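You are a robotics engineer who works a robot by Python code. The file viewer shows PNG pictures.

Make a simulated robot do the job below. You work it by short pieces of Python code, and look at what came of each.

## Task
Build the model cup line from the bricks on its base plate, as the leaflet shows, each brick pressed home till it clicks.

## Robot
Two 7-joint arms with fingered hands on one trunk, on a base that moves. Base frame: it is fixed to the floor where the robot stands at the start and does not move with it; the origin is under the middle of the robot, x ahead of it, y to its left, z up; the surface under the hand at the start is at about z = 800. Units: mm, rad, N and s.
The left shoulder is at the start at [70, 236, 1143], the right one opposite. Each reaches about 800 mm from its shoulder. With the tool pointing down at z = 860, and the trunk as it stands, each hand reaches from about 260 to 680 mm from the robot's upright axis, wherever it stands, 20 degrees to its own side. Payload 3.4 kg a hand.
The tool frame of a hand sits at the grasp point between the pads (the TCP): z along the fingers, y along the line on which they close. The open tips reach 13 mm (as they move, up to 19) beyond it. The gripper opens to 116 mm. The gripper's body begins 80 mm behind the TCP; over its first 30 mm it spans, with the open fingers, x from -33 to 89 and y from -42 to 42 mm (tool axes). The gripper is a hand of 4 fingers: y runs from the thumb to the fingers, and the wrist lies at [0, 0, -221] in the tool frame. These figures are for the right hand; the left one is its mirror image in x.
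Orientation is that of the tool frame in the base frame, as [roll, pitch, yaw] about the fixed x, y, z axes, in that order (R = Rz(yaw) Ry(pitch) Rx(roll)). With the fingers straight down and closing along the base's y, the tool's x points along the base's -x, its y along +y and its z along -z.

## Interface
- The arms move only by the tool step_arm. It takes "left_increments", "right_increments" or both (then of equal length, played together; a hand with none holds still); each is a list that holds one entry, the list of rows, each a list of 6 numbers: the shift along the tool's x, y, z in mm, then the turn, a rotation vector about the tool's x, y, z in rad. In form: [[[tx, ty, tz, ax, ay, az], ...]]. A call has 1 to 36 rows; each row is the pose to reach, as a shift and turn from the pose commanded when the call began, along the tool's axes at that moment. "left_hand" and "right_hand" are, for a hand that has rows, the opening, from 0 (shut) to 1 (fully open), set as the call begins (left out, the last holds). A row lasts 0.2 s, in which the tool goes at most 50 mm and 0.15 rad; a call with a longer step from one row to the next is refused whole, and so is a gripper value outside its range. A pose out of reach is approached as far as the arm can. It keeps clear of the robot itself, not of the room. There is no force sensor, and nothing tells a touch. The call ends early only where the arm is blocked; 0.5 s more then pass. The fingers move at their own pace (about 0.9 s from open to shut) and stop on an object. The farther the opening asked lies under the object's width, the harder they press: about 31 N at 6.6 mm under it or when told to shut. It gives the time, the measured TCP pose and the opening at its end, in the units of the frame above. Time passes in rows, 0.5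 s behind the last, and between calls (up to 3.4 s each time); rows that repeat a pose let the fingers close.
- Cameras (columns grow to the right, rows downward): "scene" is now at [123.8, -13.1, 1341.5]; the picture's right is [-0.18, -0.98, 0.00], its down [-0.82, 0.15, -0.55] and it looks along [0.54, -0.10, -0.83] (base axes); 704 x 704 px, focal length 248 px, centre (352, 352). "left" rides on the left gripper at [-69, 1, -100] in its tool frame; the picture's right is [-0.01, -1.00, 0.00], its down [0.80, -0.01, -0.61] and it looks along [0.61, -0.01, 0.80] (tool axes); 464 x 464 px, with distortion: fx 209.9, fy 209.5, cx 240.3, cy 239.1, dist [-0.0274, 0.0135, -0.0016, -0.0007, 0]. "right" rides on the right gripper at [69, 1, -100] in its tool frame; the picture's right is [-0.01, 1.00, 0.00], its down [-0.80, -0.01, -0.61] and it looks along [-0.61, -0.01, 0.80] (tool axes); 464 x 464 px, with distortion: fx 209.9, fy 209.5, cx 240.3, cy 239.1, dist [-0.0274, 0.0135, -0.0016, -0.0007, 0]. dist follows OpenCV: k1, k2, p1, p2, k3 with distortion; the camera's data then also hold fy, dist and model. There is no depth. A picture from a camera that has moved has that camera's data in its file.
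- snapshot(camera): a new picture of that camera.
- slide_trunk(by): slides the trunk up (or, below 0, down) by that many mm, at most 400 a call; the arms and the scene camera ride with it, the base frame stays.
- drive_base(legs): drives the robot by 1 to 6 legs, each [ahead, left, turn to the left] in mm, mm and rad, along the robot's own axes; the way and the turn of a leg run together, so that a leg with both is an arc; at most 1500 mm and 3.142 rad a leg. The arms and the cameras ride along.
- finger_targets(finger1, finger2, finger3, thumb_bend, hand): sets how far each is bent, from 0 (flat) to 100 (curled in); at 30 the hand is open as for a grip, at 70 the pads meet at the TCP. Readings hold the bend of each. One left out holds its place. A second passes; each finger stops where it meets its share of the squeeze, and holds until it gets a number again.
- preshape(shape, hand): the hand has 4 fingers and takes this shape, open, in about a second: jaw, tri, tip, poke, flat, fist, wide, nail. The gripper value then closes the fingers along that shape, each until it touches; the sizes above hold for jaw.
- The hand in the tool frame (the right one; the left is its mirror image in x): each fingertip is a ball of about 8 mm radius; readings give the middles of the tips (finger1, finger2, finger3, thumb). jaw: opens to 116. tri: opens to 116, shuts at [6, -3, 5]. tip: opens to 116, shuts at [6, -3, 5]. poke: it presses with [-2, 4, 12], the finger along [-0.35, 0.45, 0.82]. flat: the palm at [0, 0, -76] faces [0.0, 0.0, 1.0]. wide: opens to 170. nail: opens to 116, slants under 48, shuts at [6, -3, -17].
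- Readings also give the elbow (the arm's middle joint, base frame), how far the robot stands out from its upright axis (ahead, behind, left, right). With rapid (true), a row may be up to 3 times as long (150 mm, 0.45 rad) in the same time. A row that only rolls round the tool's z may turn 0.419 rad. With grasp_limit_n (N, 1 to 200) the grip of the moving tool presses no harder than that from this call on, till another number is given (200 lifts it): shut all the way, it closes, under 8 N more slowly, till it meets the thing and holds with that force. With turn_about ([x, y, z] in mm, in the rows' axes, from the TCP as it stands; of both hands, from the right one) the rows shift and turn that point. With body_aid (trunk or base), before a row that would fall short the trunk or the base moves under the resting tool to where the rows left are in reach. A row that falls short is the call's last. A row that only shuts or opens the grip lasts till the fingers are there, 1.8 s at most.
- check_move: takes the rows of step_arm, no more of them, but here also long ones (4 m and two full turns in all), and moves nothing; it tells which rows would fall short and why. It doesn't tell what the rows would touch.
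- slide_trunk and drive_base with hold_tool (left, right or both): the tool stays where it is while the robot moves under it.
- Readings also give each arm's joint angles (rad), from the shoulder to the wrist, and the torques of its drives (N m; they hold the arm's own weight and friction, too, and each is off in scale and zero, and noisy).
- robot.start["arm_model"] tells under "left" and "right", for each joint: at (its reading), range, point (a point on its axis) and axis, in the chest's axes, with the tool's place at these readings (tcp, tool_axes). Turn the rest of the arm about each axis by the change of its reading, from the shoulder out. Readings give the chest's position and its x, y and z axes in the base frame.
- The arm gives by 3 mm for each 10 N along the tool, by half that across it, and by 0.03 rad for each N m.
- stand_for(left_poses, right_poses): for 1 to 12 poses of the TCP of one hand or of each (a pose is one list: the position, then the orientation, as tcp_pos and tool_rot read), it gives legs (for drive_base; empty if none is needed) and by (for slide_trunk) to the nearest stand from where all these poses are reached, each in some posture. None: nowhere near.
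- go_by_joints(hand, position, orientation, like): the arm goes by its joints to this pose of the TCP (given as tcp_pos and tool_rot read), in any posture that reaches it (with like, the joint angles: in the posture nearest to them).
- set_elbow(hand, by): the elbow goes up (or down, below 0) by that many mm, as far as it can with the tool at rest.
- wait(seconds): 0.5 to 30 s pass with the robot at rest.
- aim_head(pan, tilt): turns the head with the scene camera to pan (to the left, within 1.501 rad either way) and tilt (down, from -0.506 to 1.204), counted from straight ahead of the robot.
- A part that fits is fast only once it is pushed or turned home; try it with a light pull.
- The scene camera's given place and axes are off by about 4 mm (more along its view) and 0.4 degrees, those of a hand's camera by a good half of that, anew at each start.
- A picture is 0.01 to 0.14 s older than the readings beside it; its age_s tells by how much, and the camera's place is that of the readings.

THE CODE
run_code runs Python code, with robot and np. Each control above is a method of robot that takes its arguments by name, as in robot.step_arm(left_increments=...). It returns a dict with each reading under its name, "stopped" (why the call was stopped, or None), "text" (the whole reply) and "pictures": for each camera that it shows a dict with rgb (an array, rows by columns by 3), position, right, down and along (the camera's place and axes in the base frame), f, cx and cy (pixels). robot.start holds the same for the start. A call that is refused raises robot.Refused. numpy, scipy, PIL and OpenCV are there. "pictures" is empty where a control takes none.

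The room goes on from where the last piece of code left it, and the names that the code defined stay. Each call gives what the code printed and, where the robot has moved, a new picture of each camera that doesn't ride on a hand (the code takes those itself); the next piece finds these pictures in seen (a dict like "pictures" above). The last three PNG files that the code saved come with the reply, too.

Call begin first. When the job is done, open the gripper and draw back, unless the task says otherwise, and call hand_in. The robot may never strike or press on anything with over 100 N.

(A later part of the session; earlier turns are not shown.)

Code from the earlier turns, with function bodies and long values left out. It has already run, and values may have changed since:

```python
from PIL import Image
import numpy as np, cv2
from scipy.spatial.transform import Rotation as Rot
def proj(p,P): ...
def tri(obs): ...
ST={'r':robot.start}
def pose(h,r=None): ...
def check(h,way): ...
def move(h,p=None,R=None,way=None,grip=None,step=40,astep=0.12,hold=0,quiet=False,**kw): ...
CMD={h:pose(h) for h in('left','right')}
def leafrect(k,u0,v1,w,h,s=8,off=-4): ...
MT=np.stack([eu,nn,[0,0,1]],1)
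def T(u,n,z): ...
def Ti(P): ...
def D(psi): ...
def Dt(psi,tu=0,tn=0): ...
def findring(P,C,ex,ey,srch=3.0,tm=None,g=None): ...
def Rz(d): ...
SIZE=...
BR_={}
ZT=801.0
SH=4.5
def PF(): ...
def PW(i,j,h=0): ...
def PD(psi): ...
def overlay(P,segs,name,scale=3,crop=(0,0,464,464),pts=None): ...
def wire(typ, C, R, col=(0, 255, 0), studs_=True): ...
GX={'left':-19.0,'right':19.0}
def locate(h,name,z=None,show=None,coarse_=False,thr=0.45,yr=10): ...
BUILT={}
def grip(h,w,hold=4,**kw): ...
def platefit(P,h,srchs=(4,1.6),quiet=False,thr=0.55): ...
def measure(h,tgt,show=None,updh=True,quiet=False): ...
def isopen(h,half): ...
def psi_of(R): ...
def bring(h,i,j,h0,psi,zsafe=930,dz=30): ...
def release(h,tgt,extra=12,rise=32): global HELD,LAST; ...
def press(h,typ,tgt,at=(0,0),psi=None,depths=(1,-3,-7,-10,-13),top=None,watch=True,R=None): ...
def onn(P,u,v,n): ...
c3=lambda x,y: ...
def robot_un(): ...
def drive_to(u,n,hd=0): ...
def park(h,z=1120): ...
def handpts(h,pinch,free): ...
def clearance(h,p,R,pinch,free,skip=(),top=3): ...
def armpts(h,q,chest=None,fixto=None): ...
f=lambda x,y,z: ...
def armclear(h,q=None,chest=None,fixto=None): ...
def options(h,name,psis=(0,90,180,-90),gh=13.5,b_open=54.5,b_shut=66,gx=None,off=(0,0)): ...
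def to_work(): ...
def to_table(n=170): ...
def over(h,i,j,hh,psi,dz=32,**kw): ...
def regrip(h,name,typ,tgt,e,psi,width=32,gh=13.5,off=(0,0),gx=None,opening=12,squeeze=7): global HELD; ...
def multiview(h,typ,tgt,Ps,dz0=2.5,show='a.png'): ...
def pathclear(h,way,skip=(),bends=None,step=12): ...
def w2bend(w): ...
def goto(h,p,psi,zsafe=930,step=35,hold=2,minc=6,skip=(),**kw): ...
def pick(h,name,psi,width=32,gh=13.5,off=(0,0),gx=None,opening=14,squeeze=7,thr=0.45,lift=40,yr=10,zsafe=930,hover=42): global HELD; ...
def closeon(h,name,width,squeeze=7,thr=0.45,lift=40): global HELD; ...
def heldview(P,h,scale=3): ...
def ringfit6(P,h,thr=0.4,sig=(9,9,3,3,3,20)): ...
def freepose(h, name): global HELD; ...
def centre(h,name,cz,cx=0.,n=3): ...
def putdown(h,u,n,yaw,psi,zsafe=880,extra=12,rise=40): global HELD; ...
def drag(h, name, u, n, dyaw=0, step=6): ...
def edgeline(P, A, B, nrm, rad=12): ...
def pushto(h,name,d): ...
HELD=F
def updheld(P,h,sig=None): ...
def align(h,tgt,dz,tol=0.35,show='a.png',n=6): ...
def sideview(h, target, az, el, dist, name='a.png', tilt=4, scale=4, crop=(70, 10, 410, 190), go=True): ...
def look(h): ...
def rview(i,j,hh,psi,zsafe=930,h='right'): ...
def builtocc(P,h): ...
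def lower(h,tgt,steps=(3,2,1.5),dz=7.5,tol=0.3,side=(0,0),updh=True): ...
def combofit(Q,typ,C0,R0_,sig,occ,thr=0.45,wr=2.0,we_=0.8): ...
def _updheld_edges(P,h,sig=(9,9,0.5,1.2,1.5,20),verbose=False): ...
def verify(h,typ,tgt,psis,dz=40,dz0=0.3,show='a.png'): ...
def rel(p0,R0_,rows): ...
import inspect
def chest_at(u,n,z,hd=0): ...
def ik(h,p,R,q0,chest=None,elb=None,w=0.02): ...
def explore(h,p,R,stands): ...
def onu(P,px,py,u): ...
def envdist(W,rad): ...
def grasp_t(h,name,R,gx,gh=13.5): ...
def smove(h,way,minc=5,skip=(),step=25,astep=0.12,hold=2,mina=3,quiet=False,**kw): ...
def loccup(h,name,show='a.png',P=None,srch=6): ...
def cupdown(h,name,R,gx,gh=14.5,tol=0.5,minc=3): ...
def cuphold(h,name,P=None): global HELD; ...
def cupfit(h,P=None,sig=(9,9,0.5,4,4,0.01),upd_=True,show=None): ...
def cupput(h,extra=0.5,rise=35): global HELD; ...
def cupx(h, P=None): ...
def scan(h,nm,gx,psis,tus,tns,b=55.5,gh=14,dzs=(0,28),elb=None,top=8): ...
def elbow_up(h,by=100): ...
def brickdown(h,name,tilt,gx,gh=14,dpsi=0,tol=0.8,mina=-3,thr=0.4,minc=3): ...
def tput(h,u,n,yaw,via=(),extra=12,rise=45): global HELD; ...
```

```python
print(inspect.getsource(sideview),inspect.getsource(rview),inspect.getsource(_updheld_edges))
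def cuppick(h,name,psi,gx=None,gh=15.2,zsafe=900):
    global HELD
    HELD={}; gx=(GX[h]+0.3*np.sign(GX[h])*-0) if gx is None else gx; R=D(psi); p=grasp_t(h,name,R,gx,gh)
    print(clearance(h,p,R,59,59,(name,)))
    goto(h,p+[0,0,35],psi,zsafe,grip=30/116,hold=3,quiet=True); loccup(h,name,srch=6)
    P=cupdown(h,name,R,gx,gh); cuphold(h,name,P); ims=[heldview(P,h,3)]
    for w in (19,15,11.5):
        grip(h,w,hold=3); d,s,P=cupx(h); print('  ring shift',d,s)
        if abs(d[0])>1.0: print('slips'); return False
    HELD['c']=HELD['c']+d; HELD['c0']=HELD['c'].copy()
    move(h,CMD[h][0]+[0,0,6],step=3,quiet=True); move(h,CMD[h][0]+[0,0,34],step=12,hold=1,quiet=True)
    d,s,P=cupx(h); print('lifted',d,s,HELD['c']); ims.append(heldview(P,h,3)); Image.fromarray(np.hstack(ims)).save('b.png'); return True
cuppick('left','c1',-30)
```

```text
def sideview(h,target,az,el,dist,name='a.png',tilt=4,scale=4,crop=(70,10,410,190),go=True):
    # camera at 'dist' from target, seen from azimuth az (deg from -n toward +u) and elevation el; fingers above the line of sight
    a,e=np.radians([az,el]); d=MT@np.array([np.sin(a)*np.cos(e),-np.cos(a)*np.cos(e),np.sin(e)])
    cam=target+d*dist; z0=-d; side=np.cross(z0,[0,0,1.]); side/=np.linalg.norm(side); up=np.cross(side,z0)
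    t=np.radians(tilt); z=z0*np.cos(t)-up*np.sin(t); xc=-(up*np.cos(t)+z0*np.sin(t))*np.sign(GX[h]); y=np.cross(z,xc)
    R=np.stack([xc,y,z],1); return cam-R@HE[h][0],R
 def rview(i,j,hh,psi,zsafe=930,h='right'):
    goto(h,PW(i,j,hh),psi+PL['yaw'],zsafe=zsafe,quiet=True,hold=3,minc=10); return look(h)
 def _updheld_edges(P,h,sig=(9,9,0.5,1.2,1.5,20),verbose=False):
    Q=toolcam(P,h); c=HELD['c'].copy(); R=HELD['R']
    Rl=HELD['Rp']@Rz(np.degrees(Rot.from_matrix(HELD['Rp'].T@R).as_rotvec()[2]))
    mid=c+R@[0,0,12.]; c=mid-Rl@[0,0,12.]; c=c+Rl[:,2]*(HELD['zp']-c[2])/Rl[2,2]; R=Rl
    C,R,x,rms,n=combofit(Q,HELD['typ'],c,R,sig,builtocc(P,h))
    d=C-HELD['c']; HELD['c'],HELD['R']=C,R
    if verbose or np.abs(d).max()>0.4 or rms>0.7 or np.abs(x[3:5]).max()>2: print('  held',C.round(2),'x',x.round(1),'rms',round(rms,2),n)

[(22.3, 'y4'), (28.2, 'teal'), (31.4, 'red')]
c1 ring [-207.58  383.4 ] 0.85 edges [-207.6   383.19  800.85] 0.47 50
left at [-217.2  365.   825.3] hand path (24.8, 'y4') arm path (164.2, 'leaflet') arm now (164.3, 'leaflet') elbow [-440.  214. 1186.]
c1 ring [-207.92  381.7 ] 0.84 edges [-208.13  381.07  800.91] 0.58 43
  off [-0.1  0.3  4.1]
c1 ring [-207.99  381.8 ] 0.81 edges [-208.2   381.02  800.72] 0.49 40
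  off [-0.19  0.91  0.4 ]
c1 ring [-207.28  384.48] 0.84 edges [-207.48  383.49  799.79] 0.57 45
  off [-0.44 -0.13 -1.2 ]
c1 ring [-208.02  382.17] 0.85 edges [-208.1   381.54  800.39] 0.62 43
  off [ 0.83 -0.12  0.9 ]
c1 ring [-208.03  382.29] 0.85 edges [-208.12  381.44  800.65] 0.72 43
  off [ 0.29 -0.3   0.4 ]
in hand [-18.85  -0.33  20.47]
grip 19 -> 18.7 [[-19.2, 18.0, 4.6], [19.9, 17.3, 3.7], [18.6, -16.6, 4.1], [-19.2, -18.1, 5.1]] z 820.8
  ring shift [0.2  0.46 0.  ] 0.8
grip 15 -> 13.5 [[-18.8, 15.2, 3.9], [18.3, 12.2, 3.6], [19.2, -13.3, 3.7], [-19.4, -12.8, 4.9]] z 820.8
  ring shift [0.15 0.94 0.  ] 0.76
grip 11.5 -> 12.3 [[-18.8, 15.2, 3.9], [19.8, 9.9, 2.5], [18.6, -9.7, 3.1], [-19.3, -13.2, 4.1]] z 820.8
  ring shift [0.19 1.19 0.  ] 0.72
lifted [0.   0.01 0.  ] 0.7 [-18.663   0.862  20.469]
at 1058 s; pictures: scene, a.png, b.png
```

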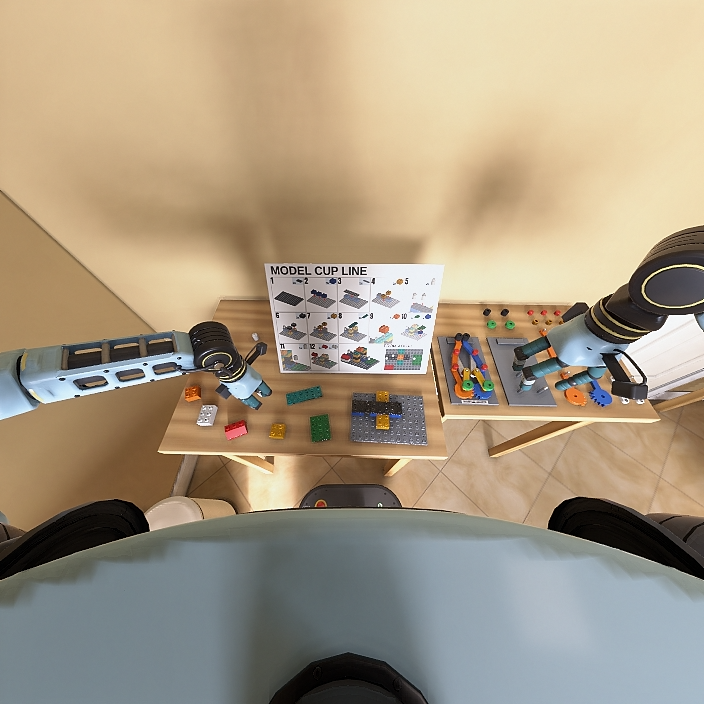

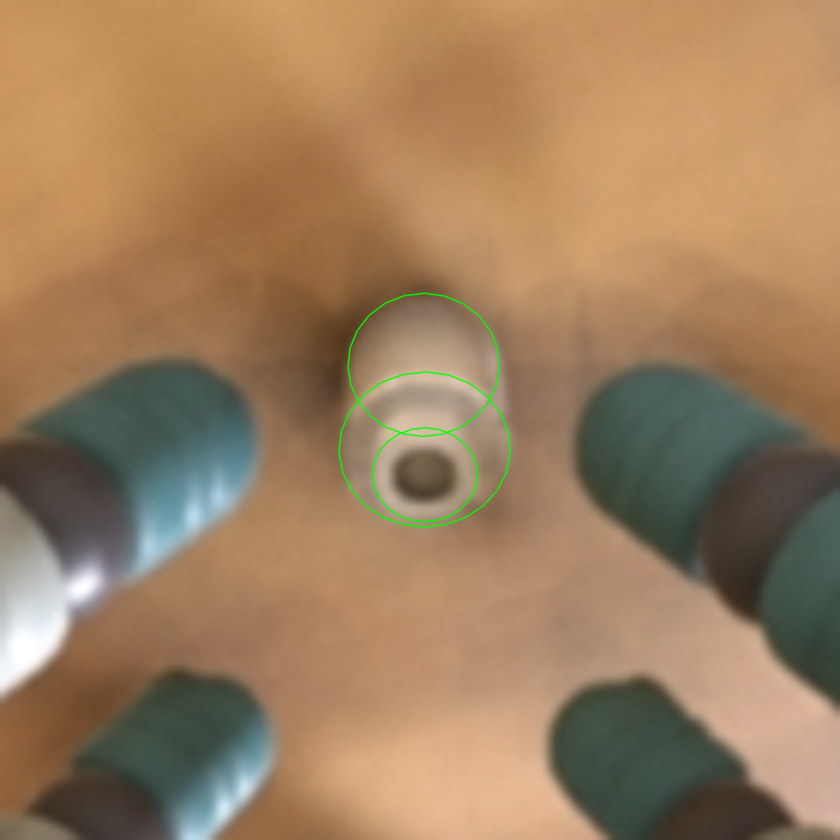

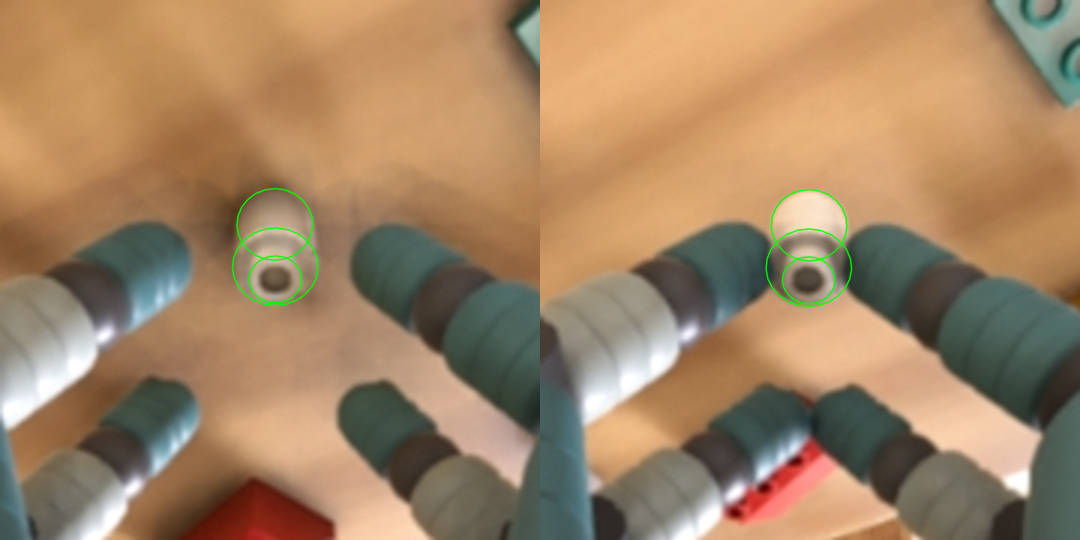

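```python
_old_updheld=updheld
def updheld(P,h,sig=None):
    if HELD['typ']=='cup': return _updheld_edges(P,h,(9,9,0.3,1.0,1.0,0.01))
    return _old_updheld(P,h,sig)
def cupyaw(psi):
    R=PD(psi).T@PF()[1]; HELD['R']=R.copy(); HELD['Rp']=R.copy()
cupyaw(-90); print(HELD['R'].round(2))
tgt=bring('left',0.5,4.5,25.6,-90,zsafe=900,dz=22)
e,rv=align('left',tgt,9,tol=0.3)
print(HELD['c'],np.degrees(Rot.from_matrix(HELD['Rp'].T@HELD['R']).as_rotvec()))
```

```text
[[-1.  0.  0.]
 [ 0.  1.  0.]
 [ 0.  0. -1.]]
(0.5, 4.5, 25.6, 0) clearance [(3.0, 'kplate'), (9.4, 'b1'), (35.3, 'b2')]
left at [ 318.4 -132.   874.4] err [-0.7 -0.7 -1.1] rot err [0.002 0.001 0.001] w 11.6
  plate [120.1 331.  807.9] -3.75 studs 31 / 92 rms 0.28
  brick-target [ 3.48 -0.16 20.7 ] rot [-0.4  0.   0.2] lag z -1.1
  plate [120.1 331.  807.9] -3.75 studs 30 / 91 rms 0.28
  brick-target [ 3.47 -0.17 20.68] rot [-0.4  0.   0.2] lag z -1.1
  brick-target [ 0.08  0.2  12.05] rot [-0.5  0.3  0.2] lag z -0.5
  brick-target [-0.25  0.09  9.54] rot [-0.7  0.1 -0.3] lag z -0.6
[-18.536   0.768  20.487] [-0.144 -0.197 -0.   ]
at 1065 s; pictures: scene, a.png
```

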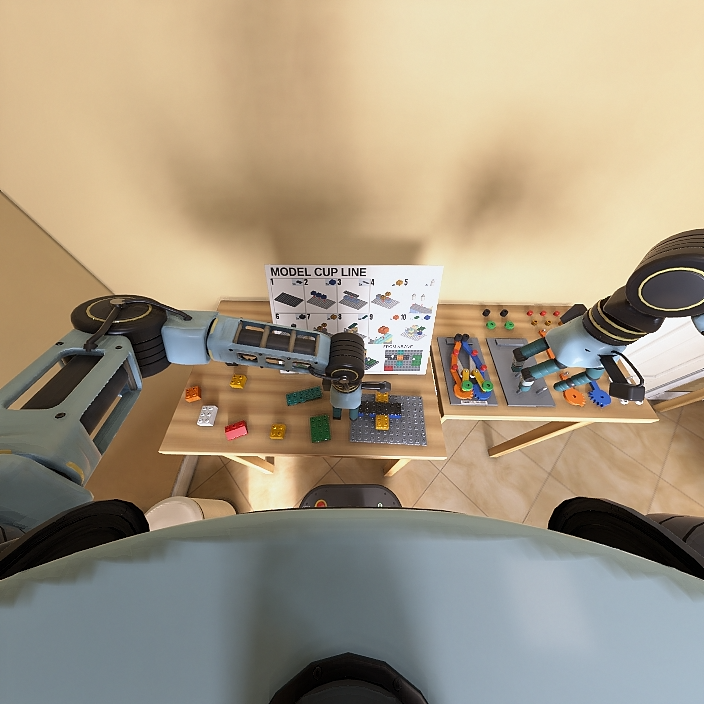

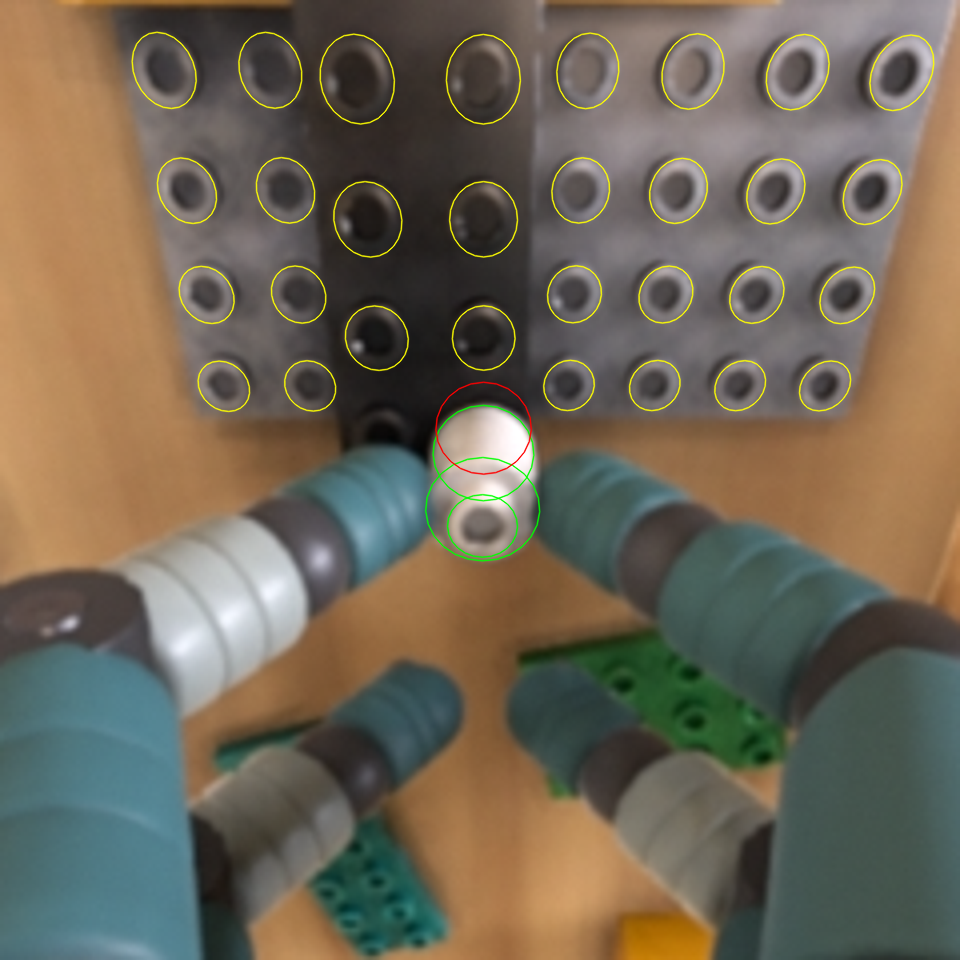

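```python
def handdist(pR,RR,bR=(68,68),pL=None):
    A=handpts('right',*bR); WA=pR+A[:,:3]@RR.T
    p,R=pL or pose('left'); bd=ST['r']['left_bend']; B=handpts('left',bd[0],bd[1]); WB=p+B[:,:3]@R.T
    Wa,ra=armpts('left',ST['r']['left_joint angles'],fixto=pose('left')[0]); WB=np.vstack([WB,Wa]); rb=np.r_[B[:,3],ra]
    return round(float((np.linalg.norm(WA[:,None]-WB[None],axis=2)-A[:,3][:,None]-rb[None]).min()),1)
tg=PW(0.5,4.5,30)
for az in (0,20,35,50,70):
    for dist in (170,200):
        p,R=sideview('right',tg,az,12,dist,tilt=0); t=check('right',[(T(300,250,980),Dt(0,0,0)),(p+[0,0,60],R),(p,R)])
        print(az,dist,Ti(p).round(),handdist(p,R),clearance('right',p,R,68,68,(),1),t[:130].replace('\n',' '))
```

```text
0 170 [ 34. 298. 921.] -11.1 [(65.6, 'kplate')] right hand would fall short: row 1, 2, 3 (row 1: joint 4 at its end (1 is at the shoulder); short by 74.0 mm and 0.0 rad; another 
0 200 [ 34. 269. 927.] 12.4 [(85.0, 'y1')] right hand would fall short: row 1, 2, 3 (row 1: joint 4 at its end (1 is at the shoulder); short by 74.0 mm and 0.0 rad; another 
20 170 [ 50. 301. 921.] -11.2 [(62.3, 'kplate')] right hand would fall short: row 1, 2, 3 (row 1: joint 4 at its end (1 is at the shoulder); short by 74.0 mm and 0.0 rad; another 
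20 200 [ 60. 273. 927.] 15.4 [(73.8, 'y1')] right hand would fall short: row 1, 2, 3 (row 1: joint 4 at its end (1 is at the shoulder); short by 74.0 mm and 0.0 rad; another 
35 170 [ 61. 306. 921.] -4.8 [(59.1, 'kplate')] right hand would fall short: row 1, 2, 3 (row 1: joint 4 at its end (1 is at the shoulder); short by 74.0 mm and 0.0 rad; another 
35 200 [ 78. 282. 927.] 13.9 [(69.3, 'y1')] right hand would fall short: row 1, 2, 3 (row 1: joint 4 at its end (1 is at the shoulder); short by 74.0 mm and 0.0 rad; another 
50 170 [ 70. 315. 921.] -4.1 [(56.6, 'kplate')] right hand would fall short: row 1, 2, 3 (row 1: joint 4 at its end (1 is at the shoulder); short by 74.0 mm and 0.0 rad; another 
50 200 [ 92. 296. 927.] 1.6 [(67.3, 'kplate')] right hand would fall short: row 1, 2, 3 (row 1: joint 4 at its end (1 is at the shoulder); short by 74.0 mm and 0.0 rad; another 
70 170 [ 78. 329. 921.] -3.3 [(37.9, 'kplate')] right hand would fall short: row 1, 2, 3 (row 1: joint 4 at its end (1 is at the shoulder); short by 74.0 mm and 0.0 rad; another 
70 200 [106. 319. 927.] -2.1 [(62.0, 'kplate')] right hand would fall short: row 1, 2, 3 (row 1: joint 4 at its end (1 is at the shoulder); short by 74.0 mm and 0.0 rad; another
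at 1065 s; pictures: scene
```

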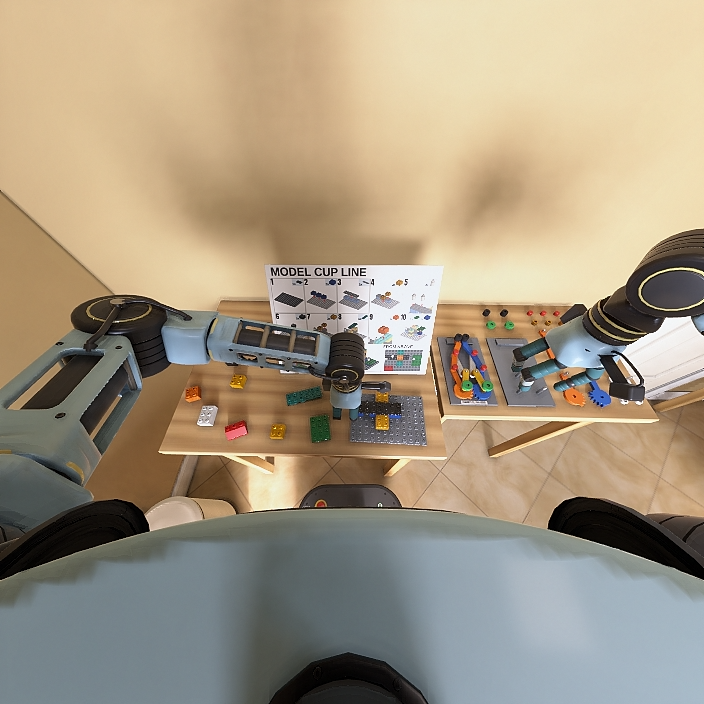

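```python
def cuplower(h,tgt,zs=(6,4.5,3,1.5,0,-1.5)):
    e,rv,P=measure(h,tgt,quiet=True); c0,Rp=PF(); z=e[2]; ims=[]
    for zz in zs:
        k=0.6 if z>4.5 else 0
        r=move(h,CMD[h][0]+Rp@[-k*e[0],-k*e[1],zz-z],step=1.5,hold=3,quiet=True); z=zz
        e,rv,P=measure(h,tgt,'a.png',updh=False,quiet=True); d,s,_=cupx(h,P); print(' cmd',zz,'ring shift',d[:2],s,r[h+'_joint torques'][:4]); ims.append(cv2.resize(P['rgb'][160:260,190:290],(400,400),interpolation=cv2.INTER_CUBIC))
        if np.abs(d[:2]).max()>0.9: break
    Image.fromarray(np.hstack(ims)).save('b.png'); return e
cuplower('left',tgt)
```

```text
brick-target [-0.26  0.1   9.54] rot [-0.7  0.1 -0.3] lag z -0.6
  brick-target [-0.55  0.89  5.43] rot [-0.7  0.1 -0.3] lag z -0.6
 cmd 6 ring shift [-0.34 -0.18] 0.62 [10.9, -0.41, 6.23, 2.46]
  brick-target [-0.55 -0.37  4.08] rot [-0.6  0.1 -0.3] lag z -0.9
 cmd 4.5 ring shift [-0.13  0.02] 0.63 [10.46, -0.81, 6.13, 2.47]
  brick-target [ 0.28 -0.53  3.14] rot [-0.6  0.  -0.3] lag z -0.9
 cmd 3 ring shift [ 0.25 -0.07] 0.64 [10.59, -0.34, 5.39, 2.6]
  brick-target [ 0.1  -0.18  1.84] rot [-0.7 -0.  -0.3] lag z -1.1
 cmd 1.5 ring shift [ 0.29 -0.07] 0.63 [10.31, -0.89, 5.15, 2.47]
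  brick-target [-0.47 -0.08 -0.21] rot [-0.7  0.1 -0.4] lag z -0.8
 cmd 0 ring shift [ 1.3  -0.14] 0.7 [11.48, -0.05, 5.05, 2.46]
at 1073 s; pictures: scene, a.png, b.png
```

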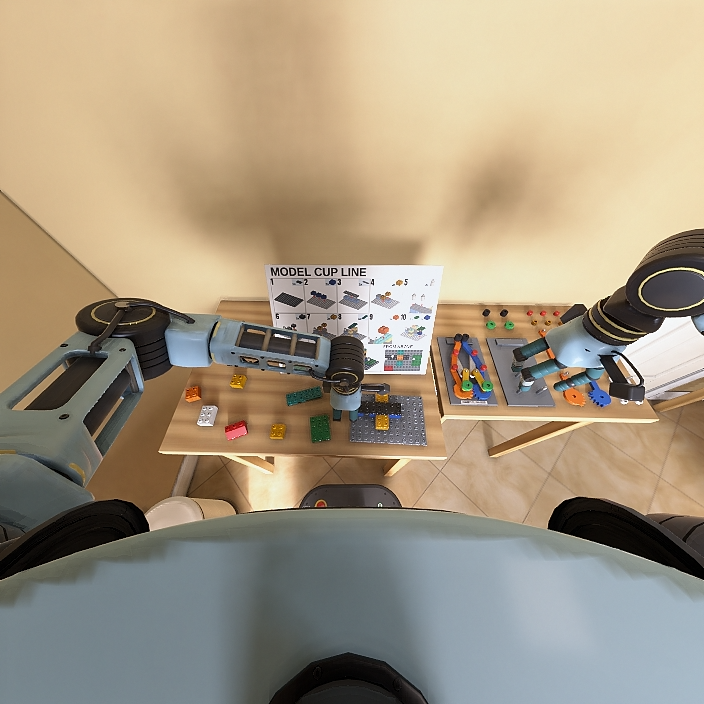

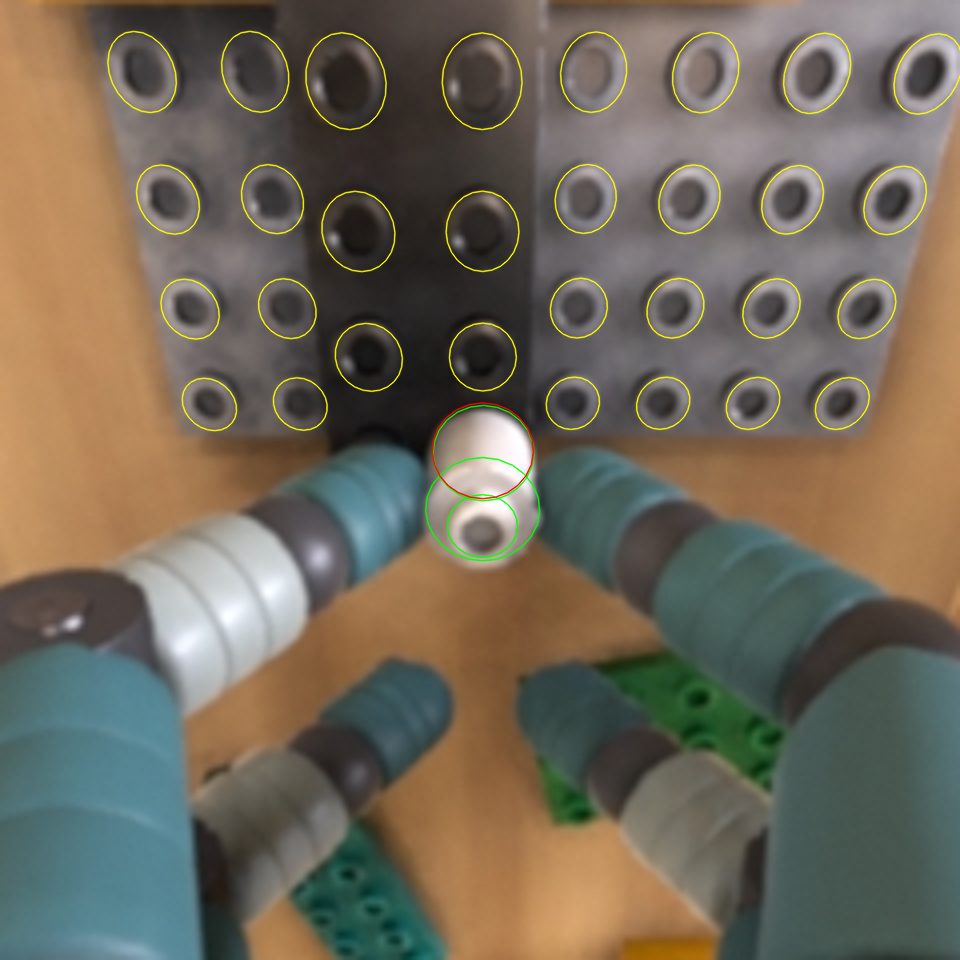

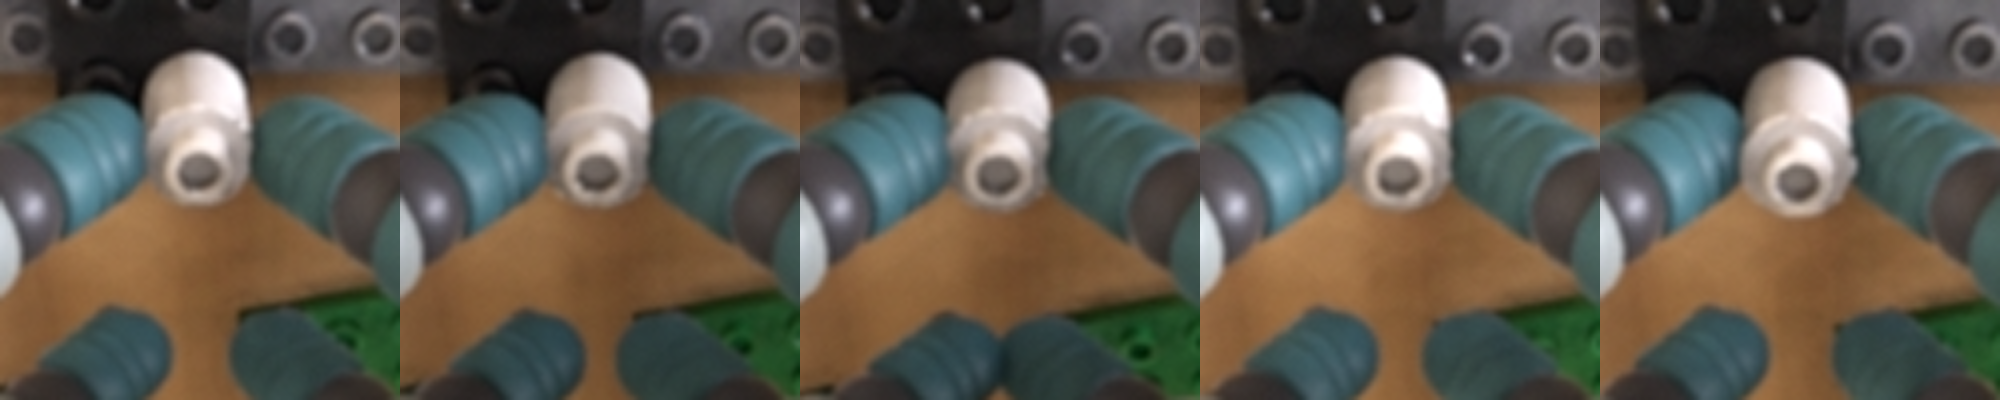

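```python
def cupsits(h,tgt,Ps,show='a.png'):
    i,j,h0,_=tgt; c0,Rp=PF(); X=PW(i,j,h0+23.7); ob=[];ims=[]
    for P in Ps:
        hP=P.get('hand',h); Q,info=platefit(P,hP,quiet=True); a=findring(Q,X+[0,0,1.5],Rp[:,0],Rp[:,1],3); ob.append((Q,*a[0]))
        d=proj(Q,X+[0,0,1])[0]-proj(Q,X)[0]; v=a[0]-proj(Q,X)[0]; sc=np.linalg.norm(proj(Q,X+Q['right'])[0]-proj(Q,X)[0])
        print('  view: height',round(float(v@d/(d@d)),2),'across',round(float((d[0]*v[1]-d[1]*v[0])/np.linalg.norm(d)/sc),2),'score',round(a[1],2),'studs',info[2])
        uv=proj(Q,X-[0,0,10])[0].astype(int); w=40; x0,y0=np.clip(uv-w,0,464-2*w)
        ims.append(cv2.resize(overlay(Q,wire('cup',PW(i,j,h0),Rp,(255,0,0)),None,600/(2*w),(x0,y0,x0+2*w,y0+2*w)),(600,600)))
    Image.fromarray(np.hstack(ims)).save(show)
    if len(ob)>1:
        e=Rp.T@(tri(ob)[0]-X); print('  top of cup',e.round(2)); return e
def cuprelease(h):
    global HELD,LAST
    LAST=HELD; grip(h,17,hold=2); grip(h,32,hold=3); assert isopen(h,10); HELD={}
    move(h,CMD[h][0]+[0,0,28],step=7,hold=2,quiet=True); return look(h)
P1=cuprelease('left'); over('left',0.5,4.5,25.6+19.2,60,dz=28,hold=3); P2=look('left'); e=cupsits('left',tgt,[P1,P2])
```

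```text
grip 17 -> 15.3 [[-18.9, 17.4, 4.6], [18.6, 16.2, 4.7], [19.4, -15.0, 4.8], [-18.7, -17.4, 4.8]] z 852.9
grip 32 -> 29.6 [[-19.3, 23.6, 4.9], [19.0, 23.4, 4.8], [20.2, -23.6, 5.2], [-19.2, -23.5, 5.2]] z 852.9
  view: height 2.82 across 0.08 score 0.74 studs 28
  view: height 1.66 across 0.55 score 0.83 studs 25
  top of cup [-0.37 -0.15  2.08]
at 1082 s; pictures: scene, a.png
```

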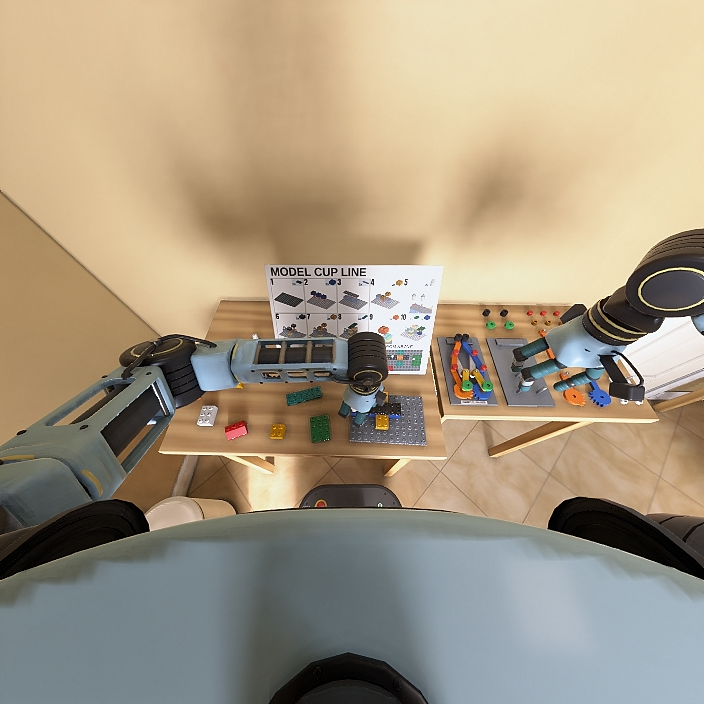

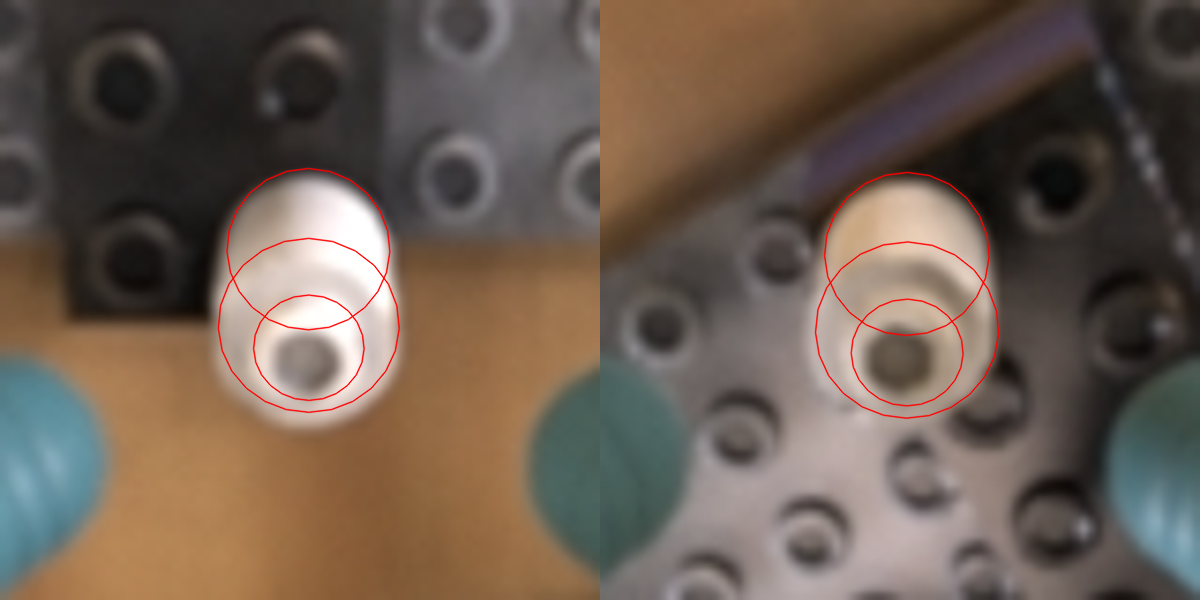

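```python
def cupverify(h,tgt,psis,dz=28):
    Ps=[]
    for ps in psis:
        over(h,tgt[0],tgt[1],tgt[2]+19.2,ps,dz=dz,hold=3); Ps.append(look(h))
    return cupsits(h,tgt,Ps)
over('left',0.5,4.5,44.8,90,dz=32)
press('left','cup',tgt,psi=90,depths=(2,0,-2,-4,-6,-8),watch=False); grip('left',32,hold=3)
cupverify('left',tgt,(90,-70))
```

```text
press 2 z-z0 0.8 [9.34, -2.17, 4.36, 3.07] [-0.4 -0.1]
 press 0 z-z0 0.8 [8.87, -1.34, 4.37, 3.55] [-1.   0.2]
 press -2 z-z0 -0.5 [8.21, -1.53, 3.29, 2.83] [-1.3  0.2]
 press -4 z-z0 -0.9 [6.28, -1.25, 1.79, 2.04] [-1.2  0.6]
 press -6 z-z0 -3.1 [5.3, -0.83, 1.26, 1.82] [0.4 0.7]
 press -8 z-z0 -3.4 [4.31, 0.05, 0.01, 0.85] [0.3 0.8]
grip 32 -> 31.3 [[-19.6, 24.4, 5.1], [18.6, 23.4, 4.5], [18.7, -24.9, 5.2], [-18.6, -24.5, 4.6]] z 884.0
  view: height -1.33 across -0.1 score 0.79 studs 36
  view: height -1.11 across -0.03 score 0.76 studs 29
  top of cup [-0.04  0.03 -1.22]
at 1102 s; pictures: scene, a.png
```

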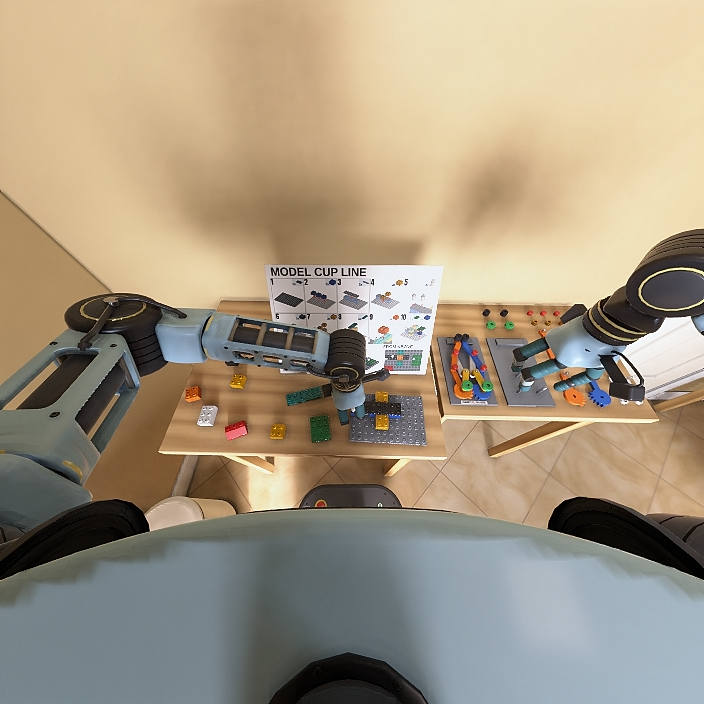

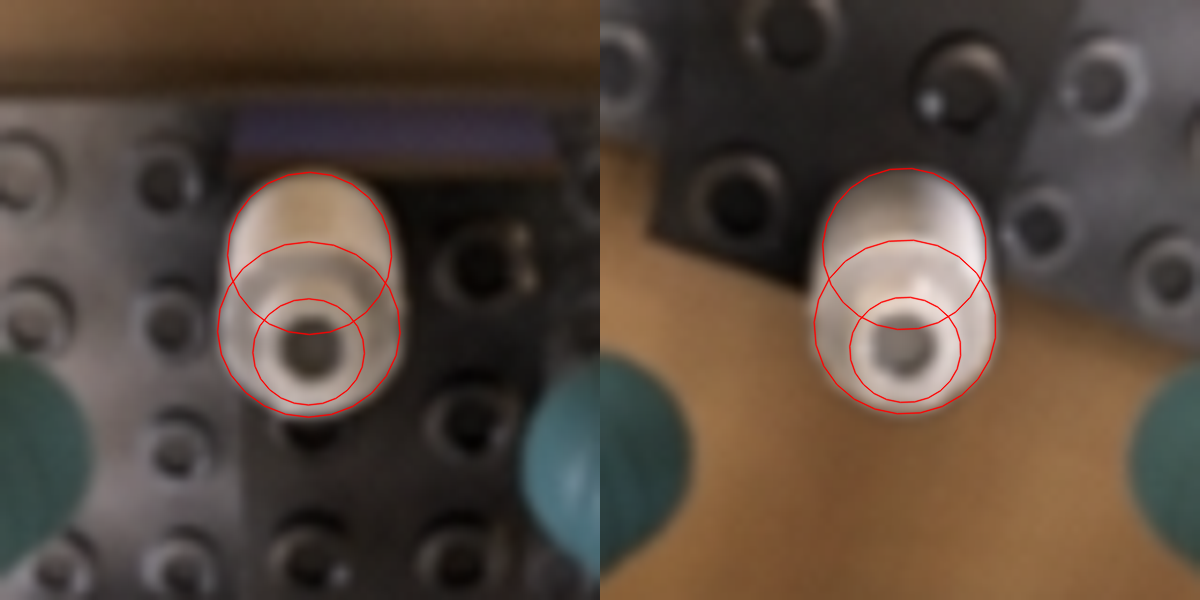

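```python
BUILT['c1']=('cup',0.5,4.5,25.6,0)
smove('left',[(CMD['left'][0]+[0,0,25],CMD['left'][1])],quiet=True,hold=0)
goto('left',T(-150,390,920),0,zsafe=910,quiet=True,hold=0); goto('left',T(-270,480,910),30,zsafe=910,quiet=True,hold=0)
ok=cuppick('left','c2',60)
```

```text
[(31.5, 'leaflet'), (31.9, 'k1'), (75.8, 'y3')]
c2 ring [-275.67  586.35] 0.79 edges [-275.6   586.18  800.45] 0.29 52
left at [-259.2  576.4  825.4] hand path (29.7, 'leaflet') arm path (35.0, 'leaflet') arm now (33.1, 'leaflet') elbow [-330.  301. 1155.]
c2 ring [-275.78  585.84] 0.78 edges [-275.42  585.64  800.5 ] 0.41 48
  off [-0.1   0.15  4.2 ]
c2 ring [-276.53  586.  ] 0.81 edges [-276.03  585.61  800.36] 0.34 48
  off [-0.63 -0.48 -0.5 ]
c2 ring [-276.52  585.98] 0.81 edges [-275.84  585.57  800.07] 0.43 48
  off [-0.17 -0.36 -0.1 ]
in hand [-19.17  -0.5   20.1 ]
grip 19 -> 18.5 [[-19.4, 18.0, 3.8], [19.9, 17.6, 4.8], [19.0, -17.9, 4.9], [-18.4, -17.3, 5.5]] z 821.1
  ring shift [ 0.16  0.6  -0.  ] 0.79
grip 15 -> 13.9 [[-20.0, 15.3, 3.8], [18.9, 12.1, 2.8], [19.4, -12.0, 4.0], [-17.9, -14.9, 2.9]] z 821.2
  ring shift [ 0.16  1.13 -0.  ] 0.79
grip 11.5 -> 12.3 [[-18.9, 14.7, 4.8], [19.1, 11.8, 2.8], [19.9, -10.8, 3.9], [-18.5, -14.0, 5.2]] z 822.5
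  ring shift [ 0.14  1.09 -0.  ] 0.78
lifted [-0.35 -0.15 -0.  ] 0.8 [-19.028   0.589  20.098]
at 1120 s; pictures: scene, a.png, b.png
```

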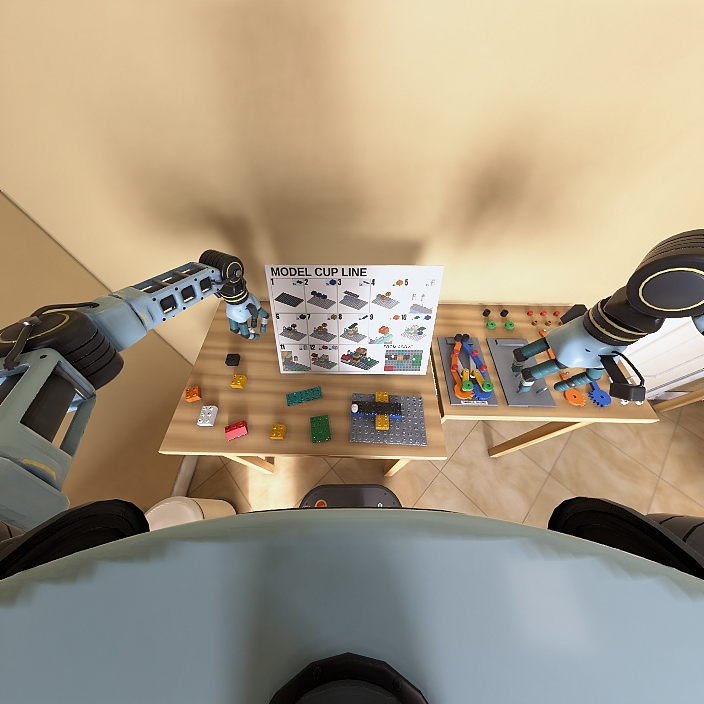

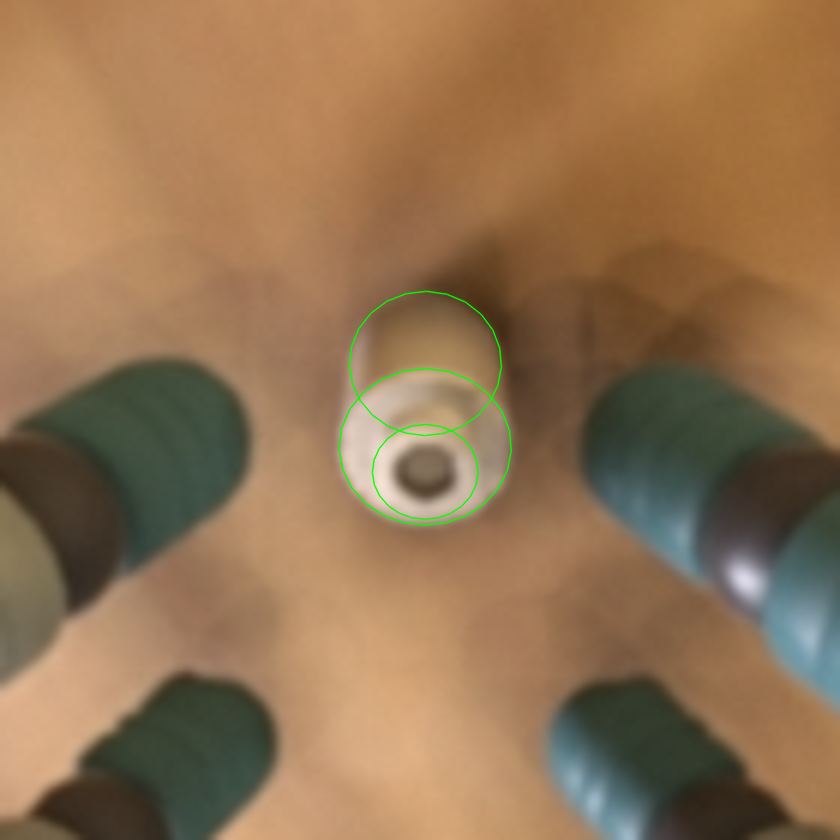

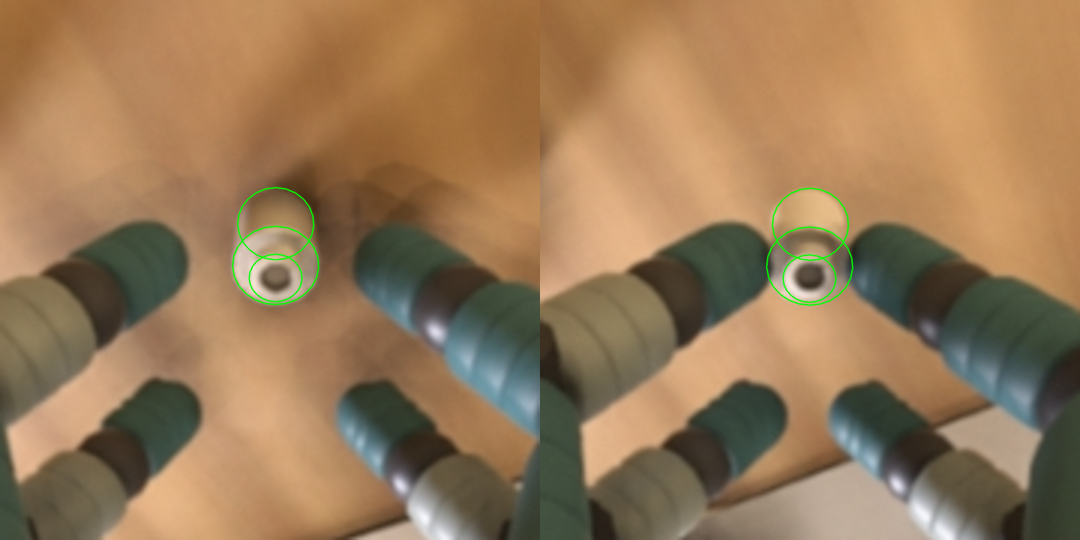

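```python
goto('left',T(-275,450,905),80,zsafe=905,quiet=True,hold=0); goto('left',T(-150,370,905),90,zsafe=905,quiet=True,hold=0)
cupyaw(90)
tgt=bring('left',2.5,5.5,25.6,90,zsafe=905,dz=30)
e,rv=align('left',tgt,8,tol=0.3)
print(HELD['c'],np.degrees(Rot.from_matrix(HELD['Rp'].T@HELD['R']).as_rotvec()))
cuplower('left',tgt,zs=(6,4.5,3,1.5,0.3))
```

```text
(2.5, 5.5, 25.6, 0) clearance [(2.6, 'kplate'), (9.0, 'b2'), (9.0, 'y2')]
left at [ 308.2 -201.8  883.1] err [ 0.6 -1.9  0. ] rot err [-0.001  0.006  0.   ] w 11.5
  plate [121.8 330.4 808.6] -3.79 studs 29 / 38 rms 0.35
  brick-target [-0.25  0.14 28.75] rot [-0.1 -0.6  0.1] lag z 0.0
  plate [121.8 330.4 808.6] -3.8 studs 29 / 38 rms 0.32
  brick-target [-0.31  0.12 28.8 ] rot [-0.  -0.6  0.1] lag z 0.0
  brick-target [-0.18 -0.77 12.45] rot [ 0.1 -0.5  0.1] lag z -0.1
  brick-target [-0.34  0.31  8.67] rot [-0.2 -0.5  0.1] lag z -1.9
  brick-target [-0.48  0.27  9.06] rot [-0.2 -0.6  0.1] lag z -1.5
  brick-target [ 0.22 -0.68  8.14] rot [-1.1 -0.4  0.1] lag z 0.2
  brick-target [ 0.16 -0.63  8.73] rot [-1.3 -0.3 -0.4] lag z 0.7
[-19.106   1.194  20.126] [-1.04 -0.27 -0.  ]
  brick-target [ 0.16 -0.64  8.74] rot [-1.3 -0.3 -0.4] lag z 0.7
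  brick-target [0.55 0.56 5.65] rot [-1.3 -0.2 -0.4] lag z -0.3
 cmd 6 ring shift [-0.7  -0.14] 0.63 [10.76, -2.73, 5.42, 3.31]
  brick-target [0.53 0.26 3.72] rot [-1.2 -0.3 -0.4] lag z -0.5
 cmd 4.5 ring shift [0.4 0.4] 0.56 [10.7, -2.1, 5.57, 3.5]
  brick-target [0.46 0.17 3.17] rot [-1.3 -0.2 -0.4] lag z -0.9
 cmd 3 ring shift [0.65 0.29] 0.55 [11.21, -2.21, 5.41, 3.07]
  brick-target [ 0.43 -0.08  1.23] rot [-1.3 -0.2 -0.4] lag z -1.0
 cmd 1.5 ring shift [1.56 0.15] 0.59 [10.95, -2.47, 5.72, 3.12]
at 1138 s; pictures: scene, a.png, b.png
```

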